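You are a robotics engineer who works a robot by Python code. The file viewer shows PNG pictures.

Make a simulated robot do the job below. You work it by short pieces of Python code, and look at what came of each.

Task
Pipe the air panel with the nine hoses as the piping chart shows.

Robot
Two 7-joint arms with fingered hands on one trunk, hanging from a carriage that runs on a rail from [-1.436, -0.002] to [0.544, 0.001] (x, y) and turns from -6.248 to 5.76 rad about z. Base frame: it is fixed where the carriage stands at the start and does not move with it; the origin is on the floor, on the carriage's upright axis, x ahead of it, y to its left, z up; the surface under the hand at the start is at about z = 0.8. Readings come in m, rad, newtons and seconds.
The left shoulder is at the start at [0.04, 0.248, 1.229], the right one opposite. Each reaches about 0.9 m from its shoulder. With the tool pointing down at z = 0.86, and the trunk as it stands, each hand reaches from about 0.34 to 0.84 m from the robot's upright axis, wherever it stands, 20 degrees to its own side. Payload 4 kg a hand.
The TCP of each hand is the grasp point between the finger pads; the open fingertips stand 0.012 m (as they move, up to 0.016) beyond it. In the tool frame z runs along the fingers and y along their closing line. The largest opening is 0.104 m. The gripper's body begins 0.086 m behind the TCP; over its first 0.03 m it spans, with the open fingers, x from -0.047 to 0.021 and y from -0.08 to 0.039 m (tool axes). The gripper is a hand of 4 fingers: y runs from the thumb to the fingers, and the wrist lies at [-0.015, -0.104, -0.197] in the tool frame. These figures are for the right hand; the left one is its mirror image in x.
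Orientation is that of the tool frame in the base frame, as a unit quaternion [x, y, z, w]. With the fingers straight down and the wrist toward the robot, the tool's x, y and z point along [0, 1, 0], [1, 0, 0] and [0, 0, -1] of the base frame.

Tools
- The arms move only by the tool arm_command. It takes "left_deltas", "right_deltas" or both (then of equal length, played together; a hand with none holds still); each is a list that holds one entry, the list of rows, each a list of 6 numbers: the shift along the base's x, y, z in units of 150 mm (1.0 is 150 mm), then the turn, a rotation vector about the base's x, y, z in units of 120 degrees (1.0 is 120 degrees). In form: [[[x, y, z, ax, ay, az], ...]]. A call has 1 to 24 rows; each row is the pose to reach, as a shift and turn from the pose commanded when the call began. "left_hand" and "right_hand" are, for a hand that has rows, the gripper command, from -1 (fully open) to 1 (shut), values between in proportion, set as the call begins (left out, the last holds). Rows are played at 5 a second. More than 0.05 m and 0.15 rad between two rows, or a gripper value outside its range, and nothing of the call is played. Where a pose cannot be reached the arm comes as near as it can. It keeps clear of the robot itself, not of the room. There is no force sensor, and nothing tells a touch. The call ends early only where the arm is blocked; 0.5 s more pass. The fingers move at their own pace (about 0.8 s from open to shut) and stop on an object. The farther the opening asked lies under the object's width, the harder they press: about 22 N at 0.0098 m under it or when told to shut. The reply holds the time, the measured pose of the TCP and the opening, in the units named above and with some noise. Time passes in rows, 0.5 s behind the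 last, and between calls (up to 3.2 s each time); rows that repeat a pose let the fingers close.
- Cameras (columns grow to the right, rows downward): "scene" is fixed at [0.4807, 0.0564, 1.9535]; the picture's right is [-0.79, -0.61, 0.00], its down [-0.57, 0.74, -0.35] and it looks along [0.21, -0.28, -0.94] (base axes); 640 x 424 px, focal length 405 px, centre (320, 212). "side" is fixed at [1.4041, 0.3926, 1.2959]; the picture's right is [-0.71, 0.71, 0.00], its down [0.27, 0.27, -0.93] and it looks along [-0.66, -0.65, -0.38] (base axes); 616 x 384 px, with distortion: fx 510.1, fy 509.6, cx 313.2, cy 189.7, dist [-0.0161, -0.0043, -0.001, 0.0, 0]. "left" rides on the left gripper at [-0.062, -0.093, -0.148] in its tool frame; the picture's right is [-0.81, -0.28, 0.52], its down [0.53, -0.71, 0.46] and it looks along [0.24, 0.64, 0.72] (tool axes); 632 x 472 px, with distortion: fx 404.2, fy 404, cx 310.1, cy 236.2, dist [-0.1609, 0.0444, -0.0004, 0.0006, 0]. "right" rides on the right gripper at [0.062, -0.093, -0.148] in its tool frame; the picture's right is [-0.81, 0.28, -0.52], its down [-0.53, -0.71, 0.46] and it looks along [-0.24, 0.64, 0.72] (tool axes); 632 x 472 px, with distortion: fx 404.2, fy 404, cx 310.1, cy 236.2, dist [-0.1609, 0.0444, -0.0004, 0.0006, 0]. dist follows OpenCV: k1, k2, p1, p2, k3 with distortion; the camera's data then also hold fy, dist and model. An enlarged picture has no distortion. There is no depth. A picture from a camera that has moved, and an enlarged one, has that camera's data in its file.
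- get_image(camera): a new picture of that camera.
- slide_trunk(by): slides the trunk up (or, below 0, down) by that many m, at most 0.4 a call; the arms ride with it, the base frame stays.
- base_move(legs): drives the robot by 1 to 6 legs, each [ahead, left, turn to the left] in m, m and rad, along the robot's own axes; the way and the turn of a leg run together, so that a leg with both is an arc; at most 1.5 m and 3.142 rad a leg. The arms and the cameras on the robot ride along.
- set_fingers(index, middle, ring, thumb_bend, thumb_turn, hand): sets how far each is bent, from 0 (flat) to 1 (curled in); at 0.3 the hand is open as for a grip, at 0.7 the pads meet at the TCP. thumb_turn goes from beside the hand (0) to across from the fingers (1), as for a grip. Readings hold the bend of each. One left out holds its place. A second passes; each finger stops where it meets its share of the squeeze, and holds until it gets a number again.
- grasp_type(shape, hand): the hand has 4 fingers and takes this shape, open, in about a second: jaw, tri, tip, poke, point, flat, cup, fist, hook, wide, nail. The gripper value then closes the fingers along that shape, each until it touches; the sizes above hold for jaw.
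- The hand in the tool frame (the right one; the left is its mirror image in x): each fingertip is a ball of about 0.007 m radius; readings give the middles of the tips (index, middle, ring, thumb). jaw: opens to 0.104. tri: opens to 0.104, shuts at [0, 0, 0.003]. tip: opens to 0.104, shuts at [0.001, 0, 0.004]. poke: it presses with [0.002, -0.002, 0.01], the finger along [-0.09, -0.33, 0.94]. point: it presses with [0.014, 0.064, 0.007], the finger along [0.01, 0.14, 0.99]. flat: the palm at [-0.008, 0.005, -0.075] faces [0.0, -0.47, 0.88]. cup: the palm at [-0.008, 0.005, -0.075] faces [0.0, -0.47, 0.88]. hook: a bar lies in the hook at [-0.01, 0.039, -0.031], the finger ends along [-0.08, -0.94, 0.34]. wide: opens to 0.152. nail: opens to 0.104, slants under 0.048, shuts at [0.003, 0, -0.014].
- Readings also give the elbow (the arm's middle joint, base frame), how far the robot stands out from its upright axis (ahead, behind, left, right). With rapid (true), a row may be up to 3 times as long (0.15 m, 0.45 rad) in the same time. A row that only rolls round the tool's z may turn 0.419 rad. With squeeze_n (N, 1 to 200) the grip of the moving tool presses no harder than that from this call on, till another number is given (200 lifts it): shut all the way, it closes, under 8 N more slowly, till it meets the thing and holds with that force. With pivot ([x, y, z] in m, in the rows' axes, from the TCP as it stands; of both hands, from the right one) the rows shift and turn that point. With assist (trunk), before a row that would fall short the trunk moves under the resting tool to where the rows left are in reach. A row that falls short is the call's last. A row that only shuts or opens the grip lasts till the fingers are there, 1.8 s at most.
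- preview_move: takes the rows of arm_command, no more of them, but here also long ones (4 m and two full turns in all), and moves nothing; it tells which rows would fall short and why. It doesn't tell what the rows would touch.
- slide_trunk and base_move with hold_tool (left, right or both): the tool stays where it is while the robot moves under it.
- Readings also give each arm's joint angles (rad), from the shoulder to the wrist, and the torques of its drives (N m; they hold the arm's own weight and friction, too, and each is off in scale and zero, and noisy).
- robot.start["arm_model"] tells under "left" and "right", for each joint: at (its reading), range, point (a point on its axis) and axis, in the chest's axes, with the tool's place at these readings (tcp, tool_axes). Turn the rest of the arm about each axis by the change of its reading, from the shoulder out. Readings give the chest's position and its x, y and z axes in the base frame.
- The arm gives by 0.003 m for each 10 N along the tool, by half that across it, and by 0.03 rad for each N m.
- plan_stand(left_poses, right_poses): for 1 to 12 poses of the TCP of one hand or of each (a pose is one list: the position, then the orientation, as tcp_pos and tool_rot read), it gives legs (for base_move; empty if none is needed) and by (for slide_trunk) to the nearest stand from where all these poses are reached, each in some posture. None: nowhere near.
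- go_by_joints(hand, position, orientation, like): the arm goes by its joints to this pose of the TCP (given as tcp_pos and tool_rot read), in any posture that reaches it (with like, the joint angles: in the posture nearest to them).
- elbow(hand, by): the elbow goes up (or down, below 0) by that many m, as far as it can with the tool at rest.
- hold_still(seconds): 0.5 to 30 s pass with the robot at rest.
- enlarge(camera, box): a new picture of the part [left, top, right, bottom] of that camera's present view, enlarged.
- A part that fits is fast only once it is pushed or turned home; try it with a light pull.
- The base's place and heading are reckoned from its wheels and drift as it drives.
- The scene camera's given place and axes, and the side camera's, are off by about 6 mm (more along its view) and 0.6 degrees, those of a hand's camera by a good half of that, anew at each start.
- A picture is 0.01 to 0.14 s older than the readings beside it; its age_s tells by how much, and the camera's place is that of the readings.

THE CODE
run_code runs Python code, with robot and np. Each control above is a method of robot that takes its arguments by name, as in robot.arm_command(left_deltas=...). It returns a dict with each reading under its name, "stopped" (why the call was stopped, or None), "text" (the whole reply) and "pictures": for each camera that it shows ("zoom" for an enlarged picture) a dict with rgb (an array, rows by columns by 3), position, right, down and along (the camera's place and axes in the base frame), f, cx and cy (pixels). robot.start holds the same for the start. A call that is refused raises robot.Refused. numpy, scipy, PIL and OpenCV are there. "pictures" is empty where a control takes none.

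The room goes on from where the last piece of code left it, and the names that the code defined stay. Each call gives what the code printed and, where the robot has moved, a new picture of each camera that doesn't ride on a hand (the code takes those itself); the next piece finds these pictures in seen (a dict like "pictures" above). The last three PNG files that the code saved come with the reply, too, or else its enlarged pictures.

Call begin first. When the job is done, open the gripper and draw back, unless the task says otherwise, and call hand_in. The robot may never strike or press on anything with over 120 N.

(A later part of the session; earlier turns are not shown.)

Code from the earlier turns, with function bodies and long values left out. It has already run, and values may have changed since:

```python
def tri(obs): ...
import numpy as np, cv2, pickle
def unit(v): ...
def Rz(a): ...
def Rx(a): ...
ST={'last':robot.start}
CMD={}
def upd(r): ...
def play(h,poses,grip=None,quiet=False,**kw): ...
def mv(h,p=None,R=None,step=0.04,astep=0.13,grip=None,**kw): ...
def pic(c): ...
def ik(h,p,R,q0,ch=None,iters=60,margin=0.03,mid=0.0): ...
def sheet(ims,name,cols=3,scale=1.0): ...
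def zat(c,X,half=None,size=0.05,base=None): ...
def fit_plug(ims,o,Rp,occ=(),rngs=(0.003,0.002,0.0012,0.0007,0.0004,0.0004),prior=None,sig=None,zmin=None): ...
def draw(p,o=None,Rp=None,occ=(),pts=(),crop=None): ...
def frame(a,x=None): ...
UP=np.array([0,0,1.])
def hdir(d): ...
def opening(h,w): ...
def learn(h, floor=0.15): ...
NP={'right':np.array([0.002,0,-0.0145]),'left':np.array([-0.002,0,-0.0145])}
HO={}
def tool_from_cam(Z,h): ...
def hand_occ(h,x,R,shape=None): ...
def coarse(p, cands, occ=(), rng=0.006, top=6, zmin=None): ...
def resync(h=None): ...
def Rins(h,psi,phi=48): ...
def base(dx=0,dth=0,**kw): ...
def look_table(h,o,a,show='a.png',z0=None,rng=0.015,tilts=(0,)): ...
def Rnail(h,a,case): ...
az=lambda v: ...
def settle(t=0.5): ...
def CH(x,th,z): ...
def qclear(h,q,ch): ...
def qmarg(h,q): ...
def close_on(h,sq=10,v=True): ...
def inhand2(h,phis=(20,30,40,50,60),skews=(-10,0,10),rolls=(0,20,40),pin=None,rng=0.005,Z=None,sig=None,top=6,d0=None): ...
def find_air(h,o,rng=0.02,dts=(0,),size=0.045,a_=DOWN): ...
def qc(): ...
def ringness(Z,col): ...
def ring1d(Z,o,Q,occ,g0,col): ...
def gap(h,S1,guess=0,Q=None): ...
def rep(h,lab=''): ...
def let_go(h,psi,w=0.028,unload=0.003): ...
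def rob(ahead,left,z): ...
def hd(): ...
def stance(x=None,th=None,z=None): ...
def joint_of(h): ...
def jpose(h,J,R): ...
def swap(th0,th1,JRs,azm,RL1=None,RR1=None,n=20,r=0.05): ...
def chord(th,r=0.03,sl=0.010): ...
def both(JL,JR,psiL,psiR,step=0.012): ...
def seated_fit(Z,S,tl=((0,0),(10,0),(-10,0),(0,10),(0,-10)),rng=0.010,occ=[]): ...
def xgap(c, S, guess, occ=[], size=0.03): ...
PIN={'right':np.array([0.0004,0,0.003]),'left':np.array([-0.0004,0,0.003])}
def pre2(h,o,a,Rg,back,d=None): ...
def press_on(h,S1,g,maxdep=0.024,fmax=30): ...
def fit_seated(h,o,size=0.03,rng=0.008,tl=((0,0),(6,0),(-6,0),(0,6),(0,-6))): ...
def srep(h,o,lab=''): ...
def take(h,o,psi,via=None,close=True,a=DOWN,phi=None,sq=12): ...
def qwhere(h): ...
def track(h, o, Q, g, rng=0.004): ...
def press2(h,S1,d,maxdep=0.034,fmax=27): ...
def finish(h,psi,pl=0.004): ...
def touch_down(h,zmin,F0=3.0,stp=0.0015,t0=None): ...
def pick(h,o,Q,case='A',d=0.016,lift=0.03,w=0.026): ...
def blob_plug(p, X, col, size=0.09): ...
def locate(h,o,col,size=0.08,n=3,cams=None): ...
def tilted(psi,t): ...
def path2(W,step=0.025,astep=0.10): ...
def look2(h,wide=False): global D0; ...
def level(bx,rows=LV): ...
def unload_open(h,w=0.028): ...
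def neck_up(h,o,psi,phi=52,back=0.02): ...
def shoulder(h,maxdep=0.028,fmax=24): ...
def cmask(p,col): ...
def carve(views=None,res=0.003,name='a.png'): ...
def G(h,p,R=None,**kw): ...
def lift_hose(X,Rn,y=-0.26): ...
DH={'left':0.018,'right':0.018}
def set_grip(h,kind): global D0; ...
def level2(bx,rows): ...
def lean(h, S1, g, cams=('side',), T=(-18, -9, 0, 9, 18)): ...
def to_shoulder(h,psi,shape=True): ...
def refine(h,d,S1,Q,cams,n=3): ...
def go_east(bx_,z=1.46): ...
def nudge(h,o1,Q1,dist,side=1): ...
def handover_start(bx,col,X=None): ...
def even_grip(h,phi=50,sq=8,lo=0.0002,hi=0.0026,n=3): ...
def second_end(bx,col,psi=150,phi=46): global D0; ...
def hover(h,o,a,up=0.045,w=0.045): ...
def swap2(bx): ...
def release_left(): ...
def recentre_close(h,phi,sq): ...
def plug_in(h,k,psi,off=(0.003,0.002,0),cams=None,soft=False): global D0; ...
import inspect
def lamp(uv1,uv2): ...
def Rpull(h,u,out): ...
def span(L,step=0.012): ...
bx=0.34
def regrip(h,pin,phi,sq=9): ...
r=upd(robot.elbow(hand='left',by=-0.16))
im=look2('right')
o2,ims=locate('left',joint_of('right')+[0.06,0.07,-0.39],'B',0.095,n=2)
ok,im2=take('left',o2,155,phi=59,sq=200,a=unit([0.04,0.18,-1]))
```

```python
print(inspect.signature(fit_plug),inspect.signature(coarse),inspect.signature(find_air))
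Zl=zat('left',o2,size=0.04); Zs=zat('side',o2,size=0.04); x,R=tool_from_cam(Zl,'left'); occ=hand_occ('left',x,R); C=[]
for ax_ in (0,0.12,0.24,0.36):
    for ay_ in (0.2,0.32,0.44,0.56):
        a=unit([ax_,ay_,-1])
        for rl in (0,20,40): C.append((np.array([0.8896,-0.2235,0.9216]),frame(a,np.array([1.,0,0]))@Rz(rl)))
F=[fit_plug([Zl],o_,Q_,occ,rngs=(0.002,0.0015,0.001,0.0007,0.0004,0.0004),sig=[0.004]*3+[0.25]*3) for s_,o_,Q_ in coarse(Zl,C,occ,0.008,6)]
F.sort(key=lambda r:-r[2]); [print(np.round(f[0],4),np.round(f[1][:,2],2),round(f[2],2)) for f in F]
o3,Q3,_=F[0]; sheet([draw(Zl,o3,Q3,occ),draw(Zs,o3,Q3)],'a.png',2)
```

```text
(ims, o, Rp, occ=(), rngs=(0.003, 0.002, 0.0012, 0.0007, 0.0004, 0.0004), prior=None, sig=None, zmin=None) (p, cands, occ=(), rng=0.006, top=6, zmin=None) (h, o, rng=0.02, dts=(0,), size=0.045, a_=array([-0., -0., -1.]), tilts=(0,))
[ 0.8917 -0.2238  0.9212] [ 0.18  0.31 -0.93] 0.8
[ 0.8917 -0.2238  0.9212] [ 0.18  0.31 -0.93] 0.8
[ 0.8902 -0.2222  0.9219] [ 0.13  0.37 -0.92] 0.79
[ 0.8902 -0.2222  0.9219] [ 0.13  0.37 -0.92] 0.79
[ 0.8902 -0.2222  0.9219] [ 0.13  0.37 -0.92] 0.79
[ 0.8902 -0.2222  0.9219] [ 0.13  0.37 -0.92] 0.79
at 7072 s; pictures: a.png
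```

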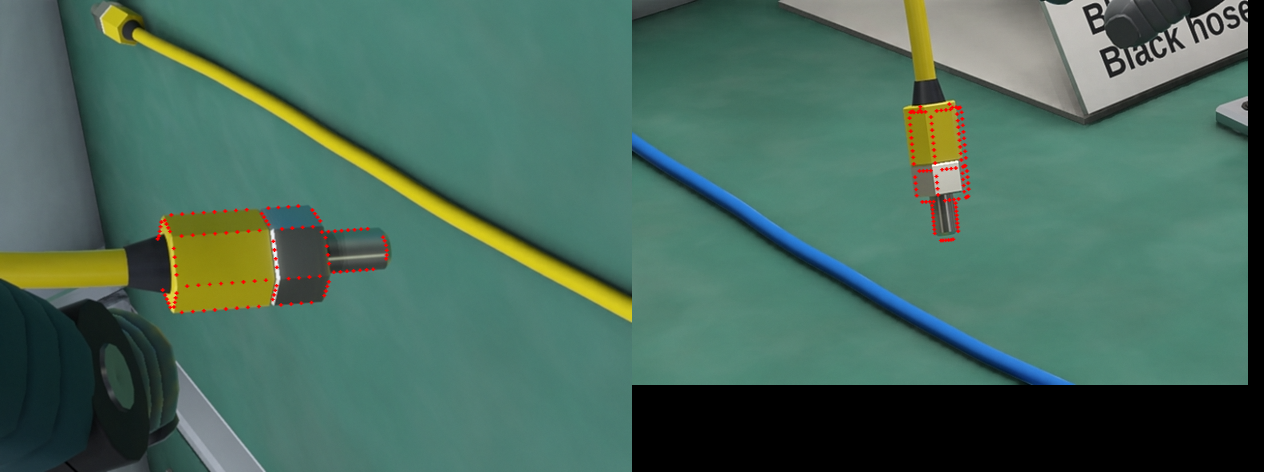

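```python
ok,im2=take('left',np.array([0.891,-0.223,0.9215]),155,phi=58,sq=200,a=unit([0.16,0.34,-0.93])); print(ok,ST['last']['right_fingertips'],ST['last']['left_fingertips'])
sheet(im2[-3:]+[look2('right')],'a.png',3,scale=0.8)
```

```text
[0.208, 0.024, -0.782, 1.464, 0.099, -0.686, -1.497] [0.185, 0.102]
air [ 0.8929 -0.2237  0.9215] moved [ 1.9 -0.7  0. ] [ 0.18  0.31 -0.93] score 0.78 corner az 40
spread [0.1 0.  0. ]
psi 172 o [ 0.8928 -0.2235  0.9216] [ 0.18  0.31 -0.93]
left pinch pt [-6.4 -2.5 -4.2] tip [-28.7  -0.4  11.8] phi 54.3 skew 4.3 roll(30=flat) 37 score 0.44
False [[0.0072, 0.0125, 0.0042], [-0.009, 0.0117, 0.0046], [-0.0248, -0.0044, -0.0647], [-0.0004, -0.011, 0.0022]] [[-0.0005, 0.0174, 0.0035], [0.0087, -0.0038, -0.0469], [0.0253, -0.007, -0.055], [-0.0006, -0.0194, 0.0028]]
right pinch pt [ 1.6 -1.9  1. ] tip [26.  -4.7 13.4] phi 63.1 skew -5.9 roll(30=flat) 40 score 0.87
at 7081 s; pictures: scene, side, a.png
```

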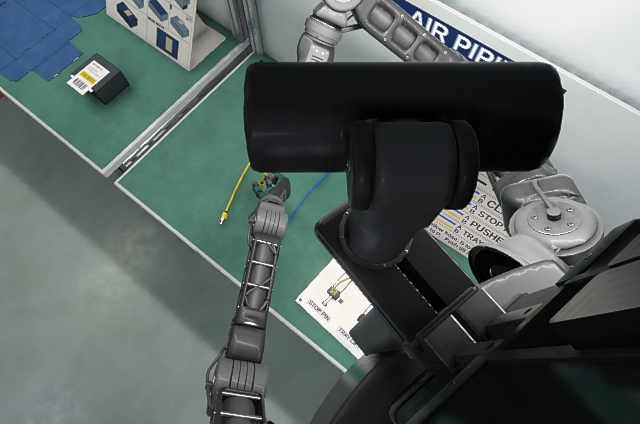

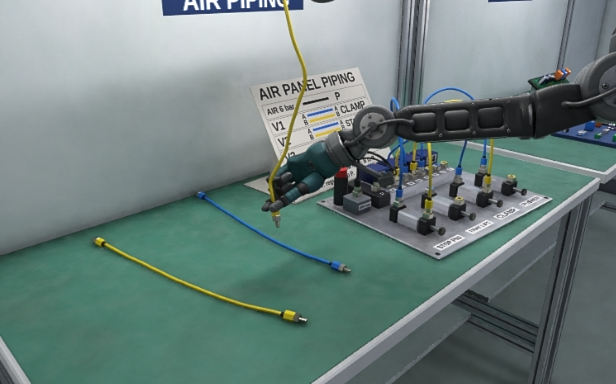

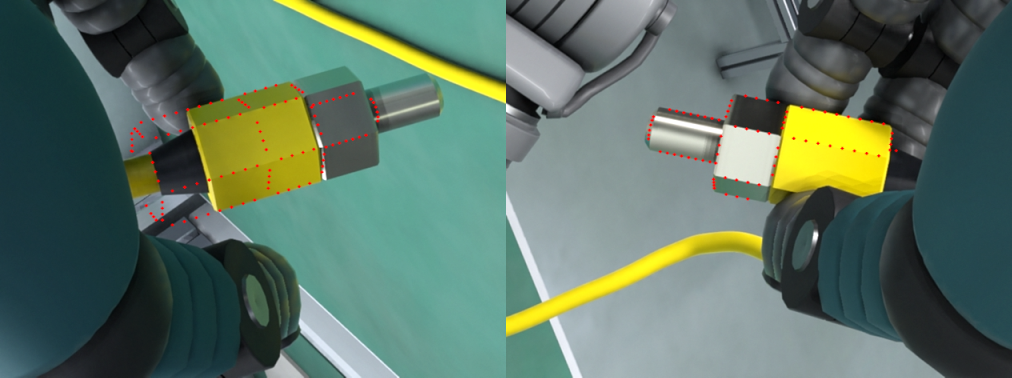

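```python
h='left'; D0=DH[h]
im=inhand2(h,phis=(48,56,64),skews=(-4,4),rolls=(0,15,45),pin=np.array([-0.012,-0.001,-0.001]),rng=0.009,top=5)
ims=[im]
if ST['sc']>0.6:
    for i in range(4):
        ot,Rt=HO[h]; d=ot-Rt[:,2]*D0-PIN[h]
        if np.linalg.norm(d*[1,0.4,1])<0.0015 or ST['sc']<0.55: break
        mv(h,CMD[h][0]+CMD[h][1]@d*0.95,step=0.005); settle(0.5)
        ims.append(inhand2(h,phis=(56,),skews=(0,),rolls=(0,15,45),rng=0.008,top=3))
    ot,Rt=HO[h]; d=ot-Rt[:,2]*D0-PIN[h]
    if ST['sc']>0.55 and np.linalg.norm(d*[1,0.4,1])<0.002:
        close_on(h,200,v=False); ims.append(look2(h))
ims.append(look2('right')); print(ST['last']['right_fingertips'])
sheet(ims[-6:],'a.png',3,scale=0.8)
```

```text
left pinch pt [-10.2  -2.9   0.1] tip [-37.3  -4.3  12.9] phi 64.9 skew -2.7 roll(30=flat) 37 score 0.87
left pinch pt [1.4 1.9 5.1] tip [-24.6   1.6  19.9] phi 60.4 skew -0.6 roll(30=flat) 34 score 0.88
left pinch pt [1.1 0.9 5.6] tip [-25.    0.6  20.4] phi 60.5 skew -0.7 roll(30=flat) 34 score 0.86
left pinch pt [0.  0.6 3.7] tip [-26.    0.3  18.6] phi 60.3 skew -0.6 roll(30=flat) 34 score 0.86
opening 0.0001 [[-0.0023, 0.0027, 0.0039], [0.0076, -0.0022, -0.0583], [0.0258, -0.004, -0.0657], [0.0045, -0.004, 0.0018]]
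left pinch pt [0.  1.  0.6] tip [-21.8   8.   19.9] phi 48.6 skew 13.5 roll(30=flat) 31 score 0.2
right pinch pt [-0.5 -2.  -5. ] tip [21.7  3.6 10.3] phi 55.5 skew 11.6 roll(30=flat) 1 score 0.38
[[0.0091, 0.0047, 0.0045], [-0.0076, 0.0044, 0.0029], [-0.0245, -0.005, -0.067], [-0.0002, -0.0017, 0.0013]]
at 7091 s; pictures: scene, side, a.png
```

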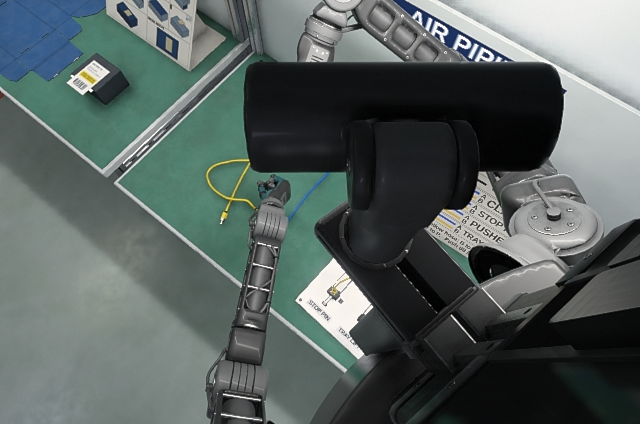

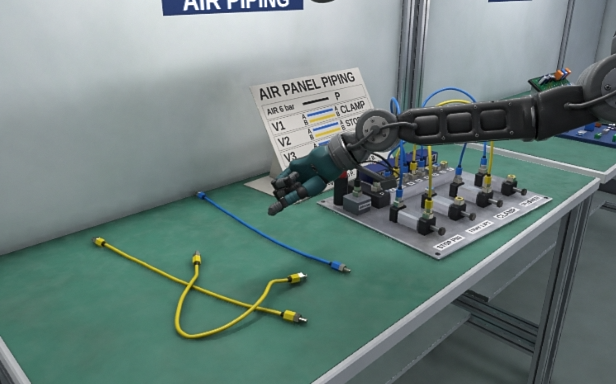

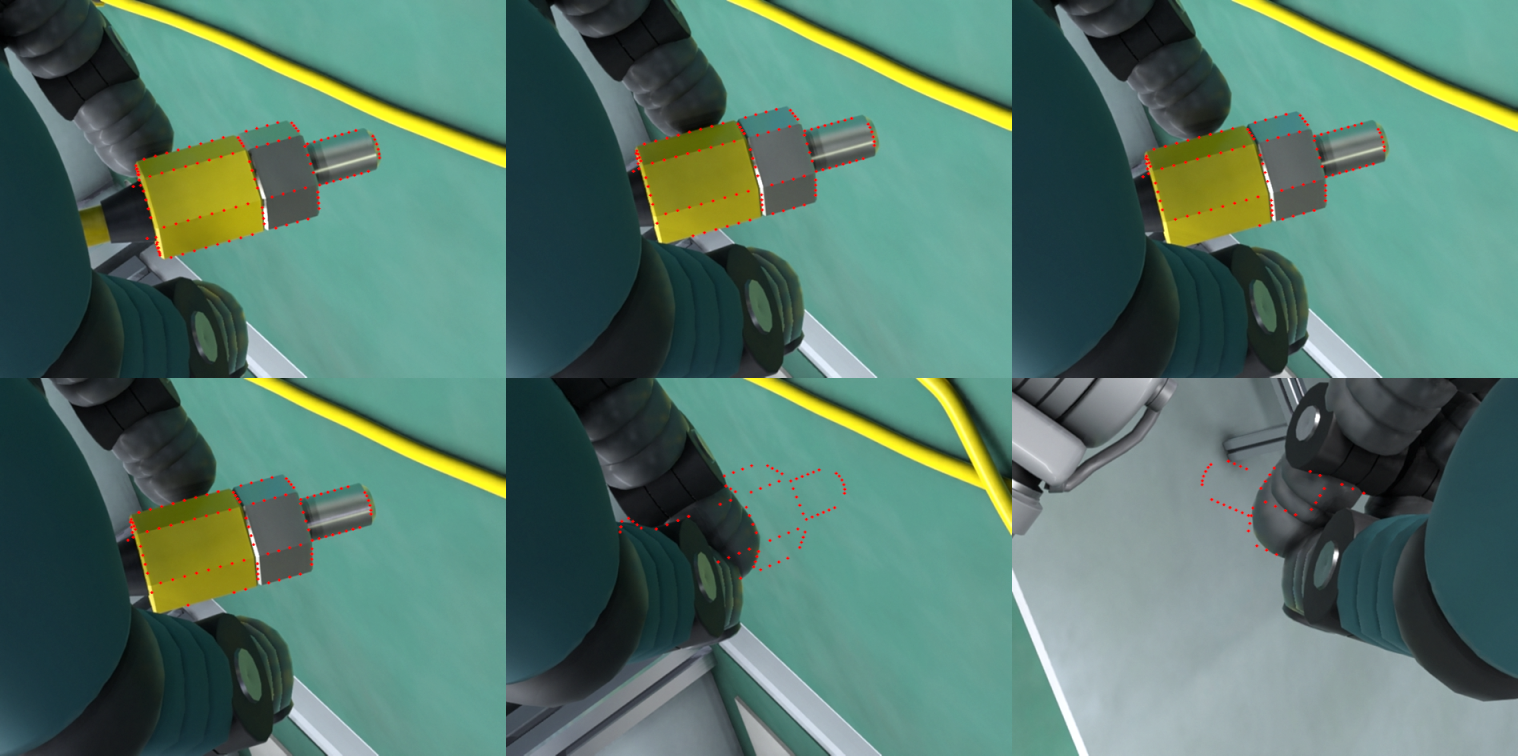

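```python
play('right',[CMD['right']]*3,grip=opening('right',0.05),squeeze_n=200)
r=G('left',[0.80,-0.06,1.05],Rins('left',150,55),step=0.025,grip=opening('left',0.05)); print(r['left_joint angles'])
upd(robot.grasp_type(shape='nail',hand='left'))
r=G('right',rob(0.44,-0.20,1.27),Rins('right',hd()+196,48),step=0.03); print(r['right_joint angles'],r['right_elbow'],qc())
Z1=zat('side',[0.86,-0.17,0.807],45); Z2=zat('side',[0.97,-0.33,0.807],45); Z3=zat('scene',[0.92,-0.2,0.807],60)
sheet([Z1,Z2,Z3,pic('left')],'a.png',2)
```

```text
[0.312, 0.838, -0.977, 2.028, 0.805, -0.386, -1.276]
[-0.052, 1.147, 0.068, 2.382, 1.627, -0.932, -1.475] [0.269, -0.5448, 1.3155] [0.268, 0.051]
at 7098 s; pictures: scene, side, a.png
```

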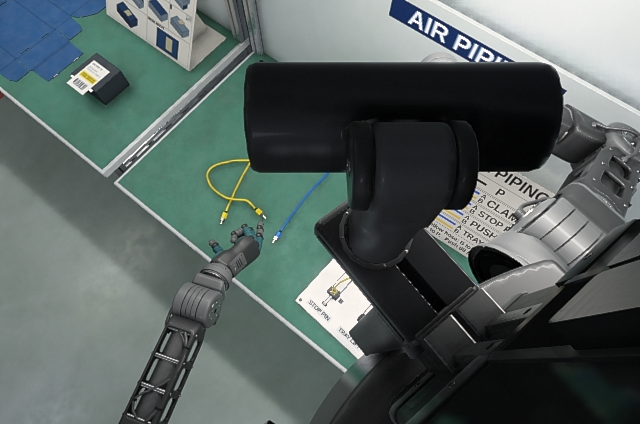

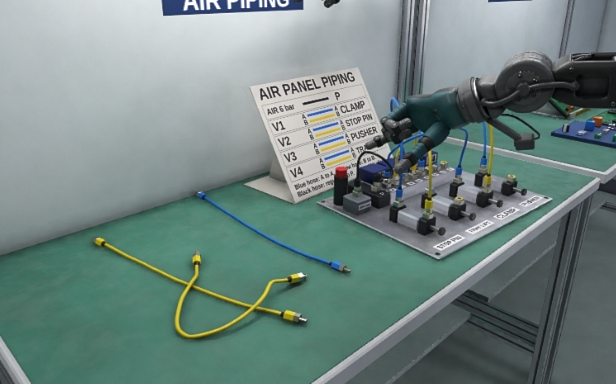

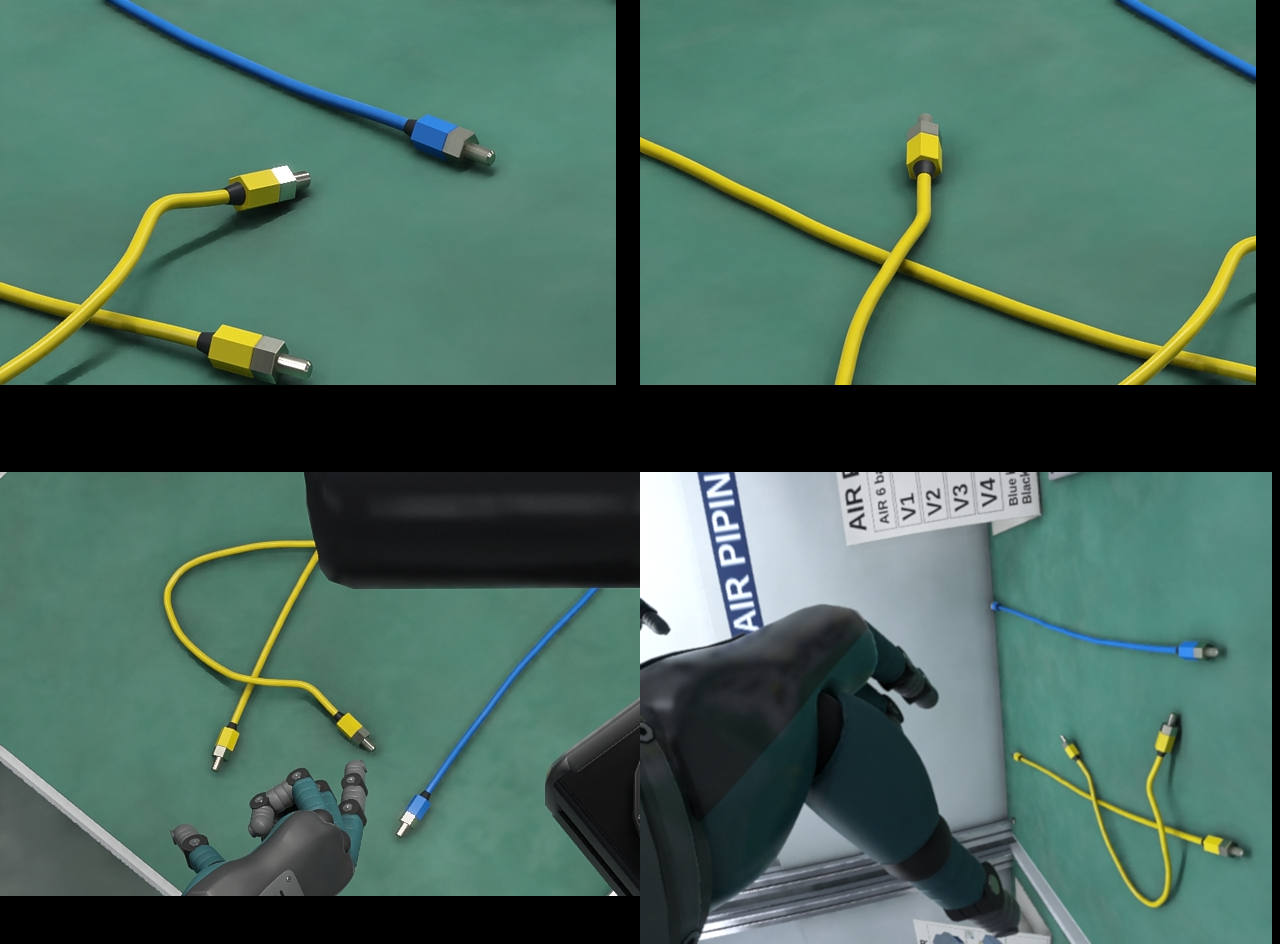

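```python
nA,e=tri([(Z1,231,194),(Z3,337,715-472)]); tA,e2=tri([(Z1,309,178),(Z3,374,749-472)]); aA=unit(tA-nA); print(nA,tA,e,e2,aA,az(aA))
jA=tA-aA*0.022; print(jA)
seeds=[[0.26,0.15,-0.72,1.56,-0.35,-1.52,s] for s in (-2.5,0,1.36,2.5)]
for h,case in (('left','A'),('left','B'),('right','A')):
    Rn=Rnail(h,aA,case); g=jA-aA*0.014-Rn@NP[h]; g[2]=0.793; best=[]
    for x_ in (0.26,0.34,0.42,0.5):
        for th in (-40,-25,-10,5,20):
          for z_ in (1.35,1.42):
            for sd in seeds:
                q,e_=ik(h,g,Rn,sd,ch=CH(x_,th,z_),iters=40)
                if e_<0.001: m=qmarg(h,q); c=qclear(h,q,CH(x_,th,z_)); best.append((round(min(m/5,c),3),x_,th,z_,np.round(q,2).tolist(),round(m,2),round(c,3)))
    best.sort(reverse=True); print(h,case); [print('  ',b) for b in best[:4]]
```

```text
[ 0.8885 -0.186   0.8125] [ 0.8466 -0.1834  0.8033] [0.0003, 0.0003] [0.0006, 0.0006] [-0.9747  0.06   -0.2152] 176.5
[ 0.868  -0.1847  0.808 ]
left A
   (0.045, 0.34, -40, 1.35, [0.68, -0.18, -0.13, 0.58, -0.47, -1.78, 2.45], 0.22, np.float64(0.093))
   (0.043, 0.42, -40, 1.42, [0.61, -0.19, -0.44, 0.47, -0.19, -1.67, 2.67], 0.22, np.float64(0.093))
   (0.04, 0.34, -40, 1.35, [0.7, -0.09, -0.41, 0.58, -0.17, -1.81, 2.53], 0.2, np.float64(0.093))
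   (0.037, 0.5, -40, 1.42, [0.38, -0.2, -0.49, 0.8, -0.24, -1.82, 2.74], 0.18, np.float64(0.093))
left B
   (np.float64(0.093), 0.5, -10, 1.42, [0.81, 0.08, -1.75, 0.98, 1.44, -0.42, -0.66], 0.48, np.float64(0.093))
   (np.float64(0.093), 0.5, -10, 1.35, [0.77, 0.2, -1.52, 1.28, 1.11, -0.65, -0.45], 0.6, np.float64(0.093))
   (np.float64(0.093), 0.5, -25, 1.42, [0.74, 0.39, -1.63, 1.26, 1.03, -0.39, -0.23], 0.8, np.float64(0.093))
   (np.float64(0.093), 0.5, -25, 1.42, [0.25, 0.22, -0.81, 1.26, 0.78, -0.76, -0.75], 0.62, np.float64(0.093))
right A
   (np.float64(0.093), 0.26, 20, 1.42, [0.6, 0.2, -0.48, 0.58, -0.09, -1.48, 2.23], 0.53, np.float64(0.093))
   (np.float64(0.093), 0.26, 20, 1.42, [0.57, 0.11, -0.18, 0.58, -0.38, -1.46, 2.15], 0.51, np.float64(0.093))
   (0.086, 0.34, 5, 1.42, [0.55, 0.03, -0.65, 0.69, -0.16, -1.54, 2.25], 0.43, np.float64(0.093))
   (0.086, 0.26, 20, 1.42, [0.57, 0.03, 0.09, 0.58, -0.64, -1.42, 2.08], 0.43, np.float64(0.093))
at 7098 s; pictures: none, as the robot has not moved
```

```python
r=upd(robot.elbow(hand='right',by=-0.1)); resync('right'); print(r['right_elbow'])
r=G('left',[0.85,-0.04,1.03],Rnail('left',hdir(115),'A'),step=0.03,astep=0.14,grip=opening('left',0.045)); print(r['left_joint angles'])
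stance(0.42,-35,1.42); print(qwhere('right'),CMD['left'][0])
Rn=Rnail('left',aA,'A'); g=jA-aA*0.014-Rn@NP['left']; g[2]=0.806-0.0145+0.045
r=G('left',g+UP*0.05,Rn,step=0.02,astep=0.1); print(r['left_joint angles'])
stance(None,None,1.39); r=G('left',g,step=0.015); learn('left'); settle(0.6); learn('left'); print(r['left_joint angles'],qc())
o1,Q1,s,im=look_table('left',jA,unit(aA*[1,1,0]),z0=0.8105,show=None,tilts=(-12,12))
sheet([im,pic('left')],'a.png',2)
```

```text
[0.2961, -0.4808, 1.2219]
[0.389, 0.194, -0.82, 1.733, -0.227, -1.787, 1.393]
stance [0.4252, -0.0001, -0.615] 1.4195 [0.285, 0.132]
[(0.132, [0.502, -0.468, 1.385], 0.055, 5), (0.14, [0.209, -0.432, 1.192], 0.06, 2), (0.144, [0.402, -0.456, 1.319], 0.055, 4)] [ 0.8852 -0.2178  1.0015]
[0.492, -0.195, -0.459, 0.93, -0.284, -2.007, 2.553]
stance [0.4252, -0.0001, -0.615] 1.3904999999999998 [0.157, 0.124]
[0.532, -0.185, -0.517, 0.826, -0.206, -1.941, 2.601] [0.136, 0.122]
plug [ 0.8625 -0.1838  0.8081] moved [-5.5  0.9 -2.4] axis [-0.98  0.07 -0.2 ] corner tilt -5 score 0.49
at 7118 s; pictures: scene, side, a.png
```

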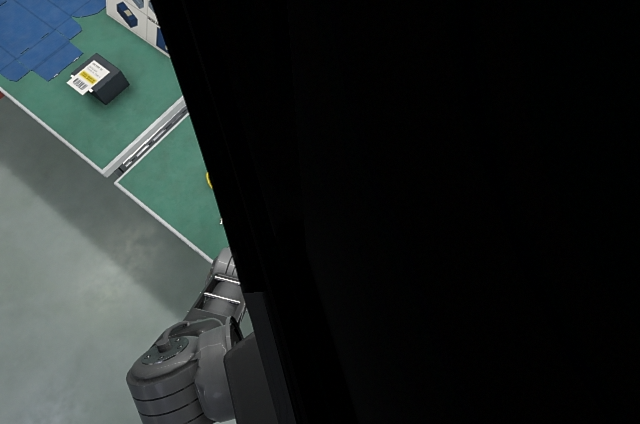

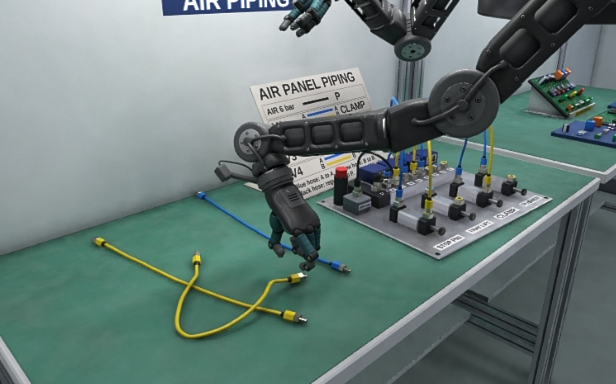

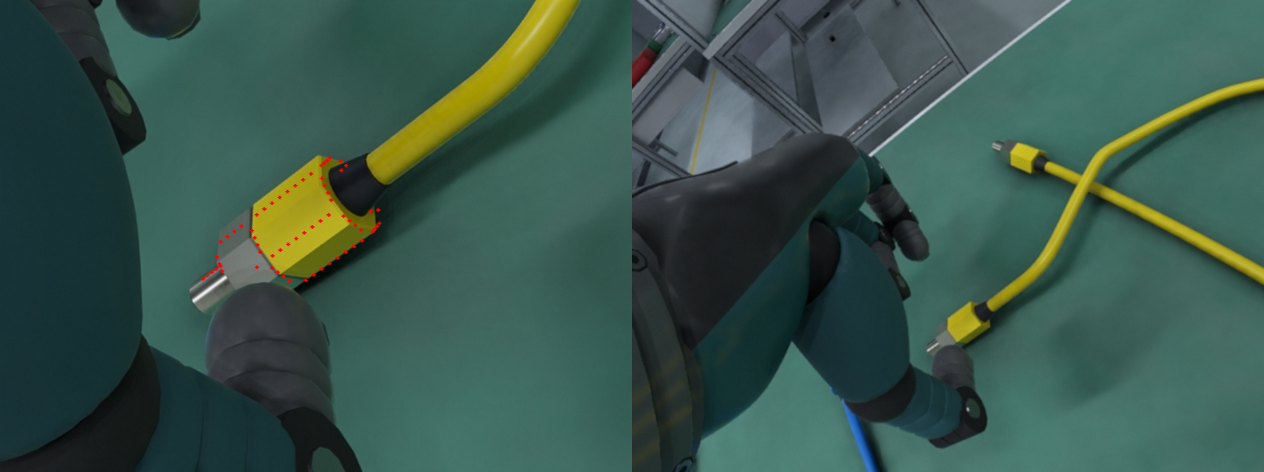

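```python
Zl=zat('left',o1,size=0.04); x,R=tool_from_cam(Zl,'left'); occ=hand_occ('left',x,R)
C=[(o1,frame(unit([aA[0],aA[1],t_]),UP)@Rz(rl)) for t_ in (-0.15,-0.28) for rl in range(0,60,10)]
F=[fit_plug([Zl],o_,Q_,occ,rngs=(0.002,0.0015,0.001,0.0007,0.0004,0.0004),sig=[0.004,0.004,0.0015]+[0.25]*3) for s_,o_,Q_ in coarse(Zl,C,occ,0.005,6)]
F.sort(key=lambda r:-r[2]); [print(np.round(f[0],4),np.round(f[1][:,2],2),round(f[2],2),np.round(f[1][:,0],2)) for f in F]
o1,Q1,_=F[0]; print(o1-Q1[:,2]*0.014); sheet([draw(Zl,o1,Q1,occ)],'a.png',1)
```

```text
[ 0.8627 -0.1829  0.8077] [-0.97  0.08 -0.21] 0.76 [-0.06  0.83  0.56]
[ 0.8627 -0.1829  0.8077] [-0.97  0.08 -0.21] 0.76 [-0.06  0.83  0.56]
[ 0.8627 -0.1829  0.8077] [-0.97  0.08 -0.21] 0.76 [-0.22 -0.07  0.97]
[ 0.8627 -0.1829  0.8077] [-0.97  0.08 -0.21] 0.76 [-0.22 -0.07  0.97]
[ 0.8627 -0.1829  0.8077] [-0.97  0.08 -0.21] 0.76 [-0.22 -0.07  0.97]
[ 0.8627 -0.1829  0.8076] [-0.97  0.08 -0.21] 0.76 [-0.06  0.83  0.56]
[ 0.8764 -0.184   0.8107]
at 7118 s; pictures: a.png
```

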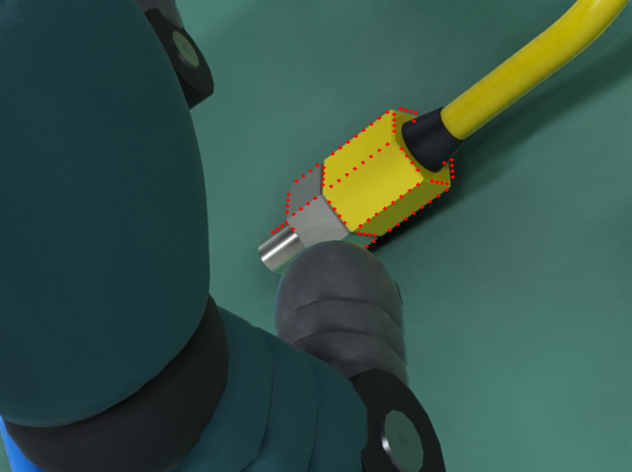

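```python
src=inspect.getsource(pick).replace("def pick(h,o,Q,case='A',d=0.016,lift=0.03,w=0.026):","def pick_up(h,o,Q,case='A',d=0.016,lift=0.03,w=0.026,rise=0.0):").replace("    push(h,[0,0,0],n=5,squeeze_n=6","    push(h,UP*rise,n=3); push(h,[0,0,0],n=5,squeeze_n=6")
exec(src)
pick_up('left',o1,Q1,d=0.013,rise=0.0045)
print(ST['last']['left_fingertips'],ST['last']['left_joint angles'])
sheet([zat('left',joint_of('left'),size=0.04),zat('side',joint_of('left'),50)],'a.png',2)
```

```text
pick F [-0.5  0.7  4.3] dz -1.0 opening 0.0081 0.0067
[[-0.0037, 0.0084, -0.0142], [0.0078, -0.0016, -0.059], [0.0243, -0.0049, -0.0665], [-0.0022, -0.0126, -0.0156]] [0.716, -0.012, -1.105, 0.796, 0.48, -1.876, 2.855]
at 7130 s; pictures: scene, side, a.png
```

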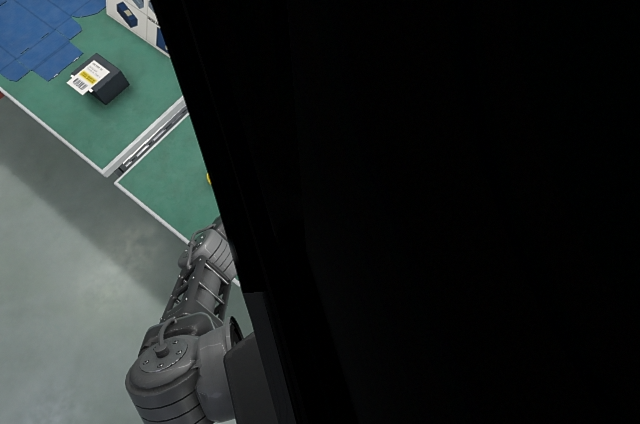

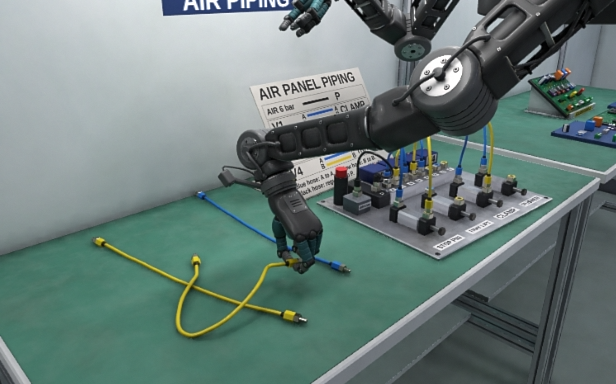

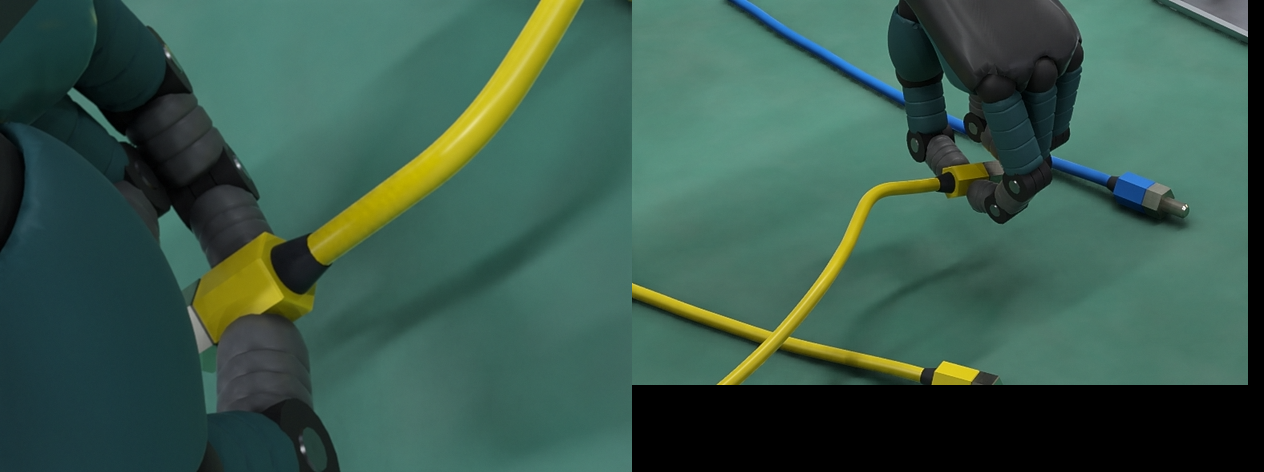

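```python
stance(None,None,1.45)
r=G('left',[0.92,-0.19,0.97],Rnail('left',hdir(135),'A')@Rx(-8),step=0.01,astep=0.05); print(r['left_joint angles'],r['left_fingertips'])
ims=[zat('left',joint_of('left'),size=0.04)]
base(dth=21,hold_tool='left'); print(ST['last']['left_joint angles'],ST['last']['robot x, y, heading'],qc())
r=G('left',[0.95,-0.21,1.06],Rnail('left',hdir(100),'A')@Rx(-12),step=0.012,astep=0.06); print(r['left_joint angles'],r['left_fingertips'])
ims+=[zat('left',joint_of('left'),size=0.04)]
sheet(ims,'a.png',2)
```

```text
stance [0.4252, -0.0001, -0.615] 1.4495 [0.185, 0.13]
[0.867, 0.202, -1.407, 1.239, 0.401, -1.963, 2.395] [[-0.0037, 0.0084, -0.0142], [0.0078, -0.0016, -0.059], [0.0243, -0.0049, -0.0665], [-0.0022, -0.0125, -0.0149]]
[0.913, -0.33, -1.517, 0.695, 0.3, -1.723, 2.175] [0.4232, -0.0011, -0.246] [0.262, 0.114]
[1.08, -0.024, -1.609, 1.286, 0.271, -1.625, 1.817] [[-0.0037, 0.0084, -0.0142], [0.0086, -0.0029, -0.0597], [0.0243, -0.0049, -0.0665], [-0.0035, -0.0125, -0.0147]]
at 7142 s; pictures: scene, side, a.png
```

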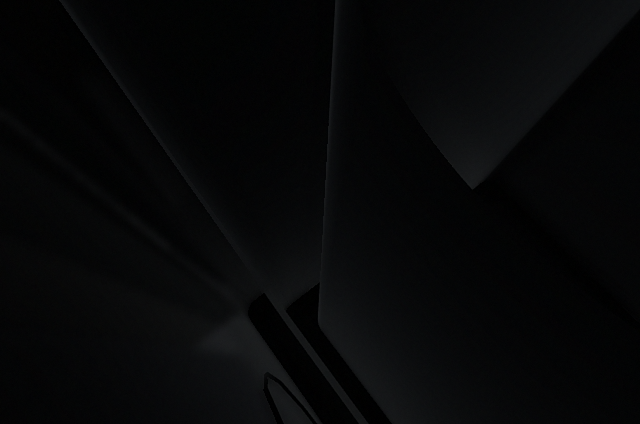

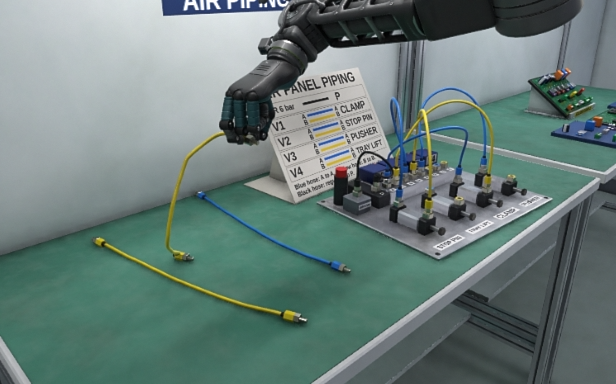

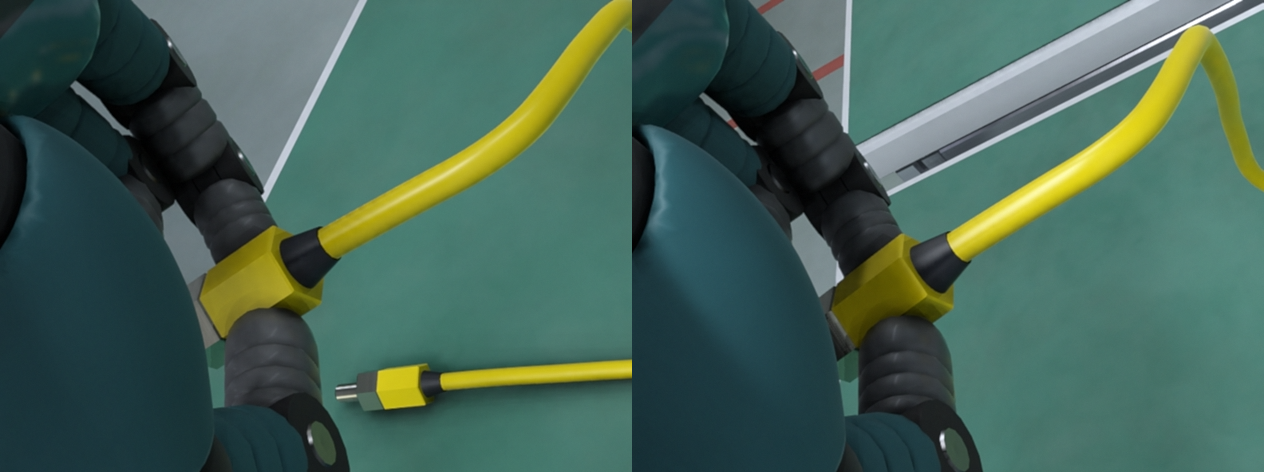

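```python
bx=0.34
o2,ims=handover_start(bx,'B',X=0.96); print(o2, qwhere('right'))
sheet(ims+[zat('left',joint_of('left'),size=0.04),pic('right'),zat('side',[0.87,-0.33,1.08],80)],'a.png',3,scale=0.8)
```

```text
stance [0.4232, -0.0011, -0.246] 1.4514999999999998 [0.337, 0.114]
[1.566, -0.155, -1.539, 1.4, 0.309, -1.883, 1.644] 0.0062 [0.284, 0.14]
stance [0.3433, -0.0003, -0.247] 1.4514999999999998 [0.283, 0.14]
  [ 0.8943 -0.3154  0.9724] [0.0012, 0.0012]
  [ 0.8893 -0.3133  0.9711] [0.0025, 0.0025]
[ 0.8918 -0.3143  0.9537] [(0.14, [0.566, -0.46, 1.264], 0.055, 5), (0.148, [0.222, -0.424, 1.194], 0.06, 2), (0.15, [0.551, -0.45, 1.173], 0.025, 6)]
at 7169 s; pictures: scene, side, a.png
```

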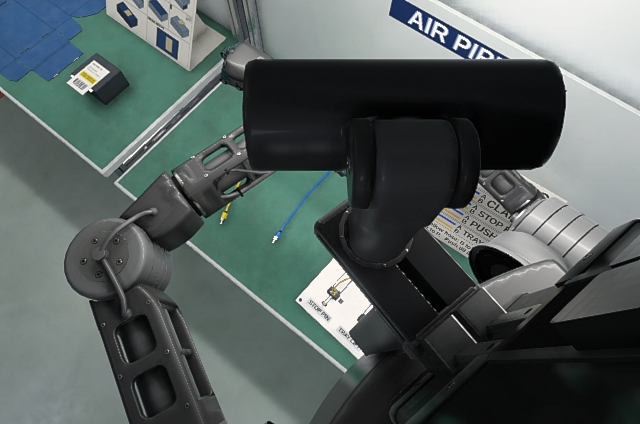

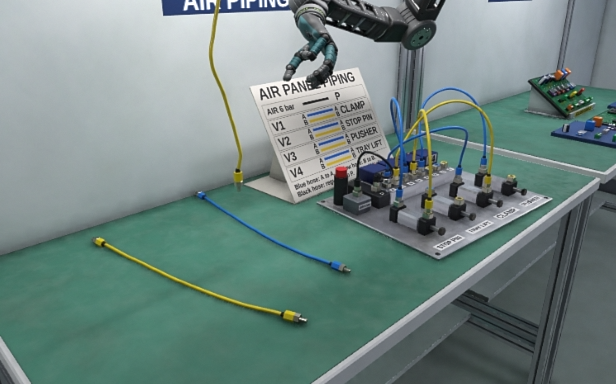

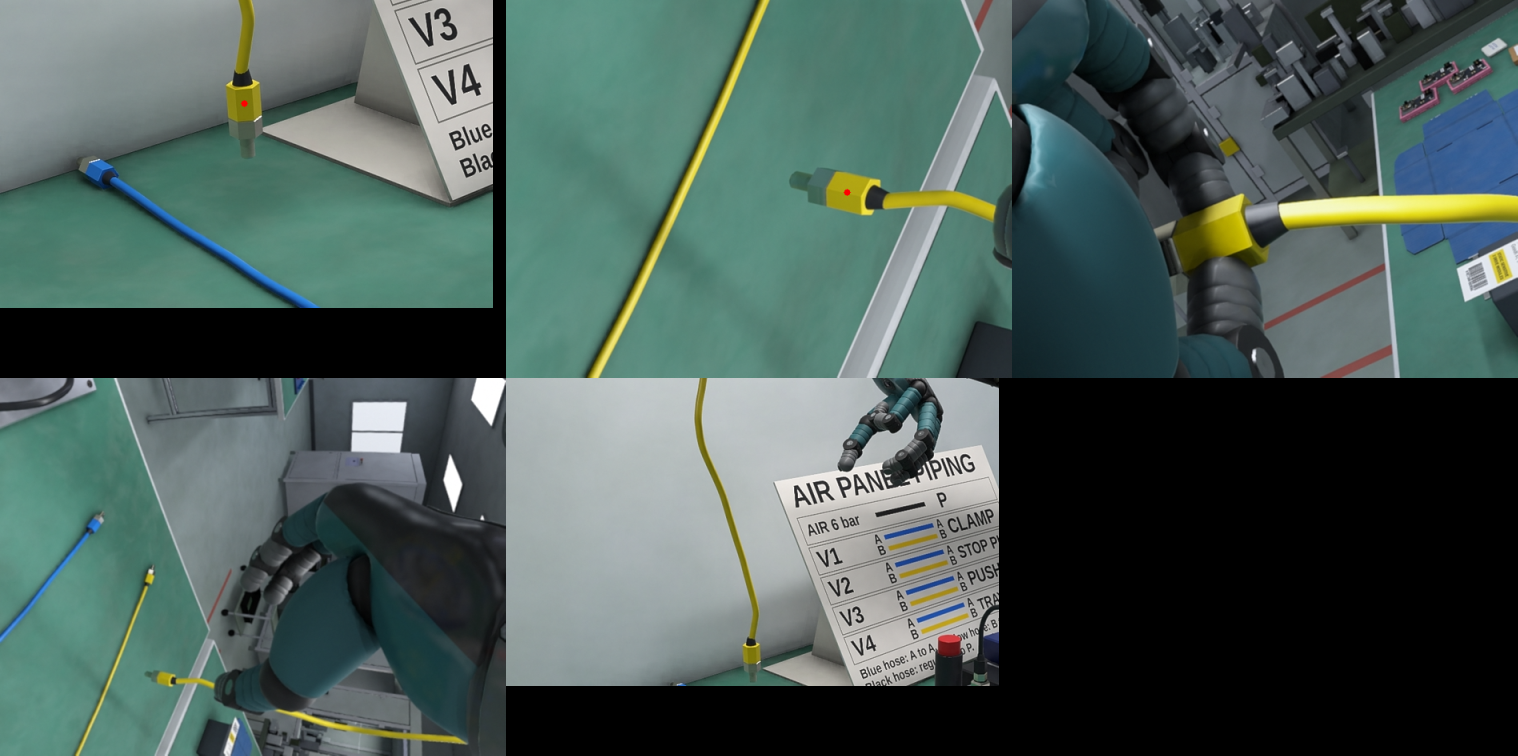

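```python
settle(6); set_grip('right','tri')
ok,im2=take('right',o2,185,via=[-0.03,-0.02,0.06],phi=53,sq=10)
settle(1.5); print(ok,ST['last']['right_fingertips'])
sheet(im2[-3:]+[look2('right')],'a.png',3,scale=0.8)
```

```text
[0.126, 0.412, -0.175, 1.539, 1.389, -1.044, -2.358] [0.319, 0.115]
air [ 0.8967 -0.3058  0.9489] moved [ 4.9  8.5 -4.9] [-0.05 -0.02 -1.  ] score 0.67 corner az 26
spread [2.4 2.1 1.6]
psi 207 o [ 0.8955 -0.3047  0.9478] [-0.06 -0.02 -1.  ]
right pinch pt [-3.7 -0.5 10.3] tip [17.9 -1.1 27.3] phi 51.5 skew -1.2 roll(30=flat) 1 score 0.85
right pinch pt [0.4 1.9 4.8] tip [22.1  0.9 21.7] phi 52.0 skew -2.1 roll(30=flat) 54 score 0.8
right pinch pt [0.2 1.9 4.5] tip [22.   1.2 21.3] phi 52.4 skew -1.5 roll(30=flat) 41 score 0.77
right pinch pt [1.1 1.8 4.9] tip [22.7  0.8 21.8] phi 52.0 skew -2.2 roll(30=flat) 41 score 0.77
right pinch pt [-4.2 -2.9  5.3] tip [17.  -3.  22.8] phi 50.6 skew -0.4 roll(30=flat) 43 score 0.75
False [[0.0084, 0.0197, 0.0046], [-0.0084, 0.0186, 0.0039], [-0.0247, -0.0065, -0.0549], [0.0003, -0.0202, 0.0028]]
right pinch pt [-1.7 -0.1  2.7] tip [20.1 -0.5 19.4] phi 52.4 skew -0.9 roll(30=flat) 14 score 0.85
at 7205 s; pictures: scene, side, a.png
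```

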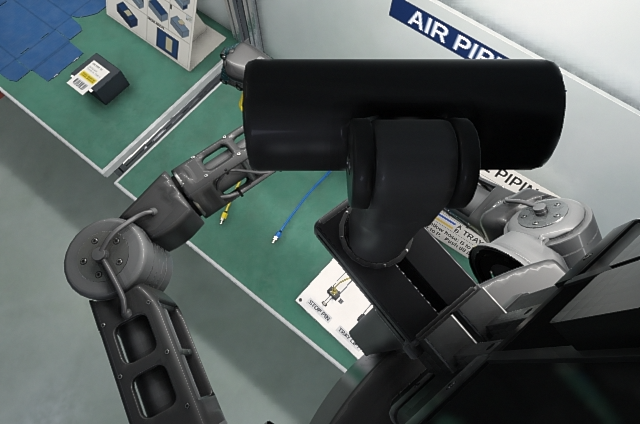

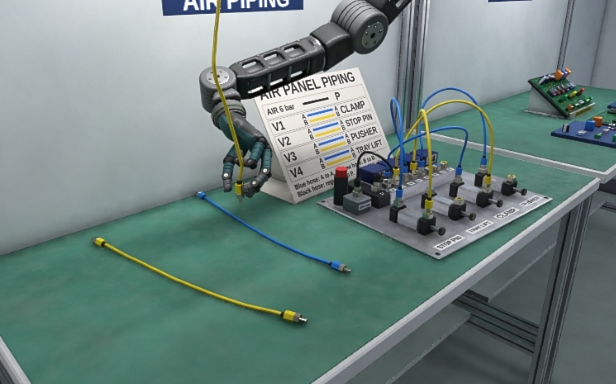

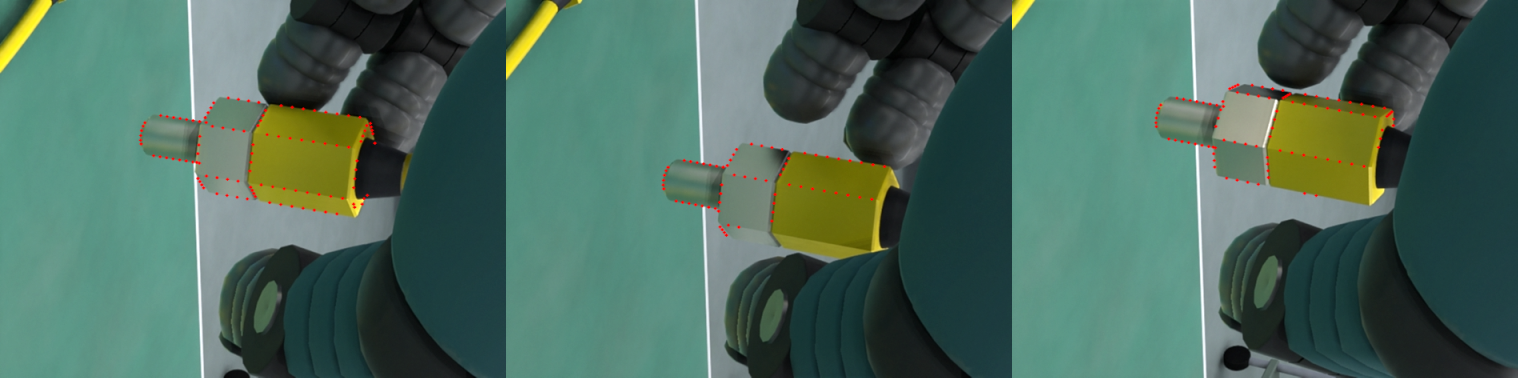

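```python
h='right'; ims=[zat('left',joint_of('left'),size=0.04)]; print(ST['last']['left_fingertips'])
for i in range(5):
    settle(1.3); im=inhand2(h,phis=(52,),skews=(0,),rolls=(0,15,30,45),rng=0.007,top=3)
ims+=[im,zat('left',joint_of('left'),size=0.04)]
sheet(ims,'a.png',3,scale=0.8)
```

```text
[[-0.0037, 0.0095, -0.0135], [0.0086, -0.0029, -0.0597], [0.0243, -0.0049, -0.0665], [-0.0031, -0.0138, -0.0152]]
right pinch pt [ 0.3 -2.1  1. ] tip [21.8 -2.7 18. ] phi 51.6 skew -1.3 roll(30=flat) 11 score 0.85
right pinch pt [ 0.2 -2.   1.1] tip [21.7 -2.6 18.2] phi 51.5 skew -1.3 roll(30=flat) 11 score 0.85
right pinch pt [ 0.3 -2.1  1. ] tip [21.8 -2.7 18.1] phi 51.6 skew -1.3 roll(30=flat) 11 score 0.84
right pinch pt [ 2.5 -1.3  1.9] tip [24.2 -2.1 18.8] phi 52.1 skew -1.6 roll(30=flat) 11 score 0.86
right pinch pt [ 1.7 -1.2  1.8] tip [23.4 -1.9 18.8] phi 51.9 skew -1.5 roll(30=flat) 11 score 0.85
at 7214 s; pictures: scene, side, a.png
```

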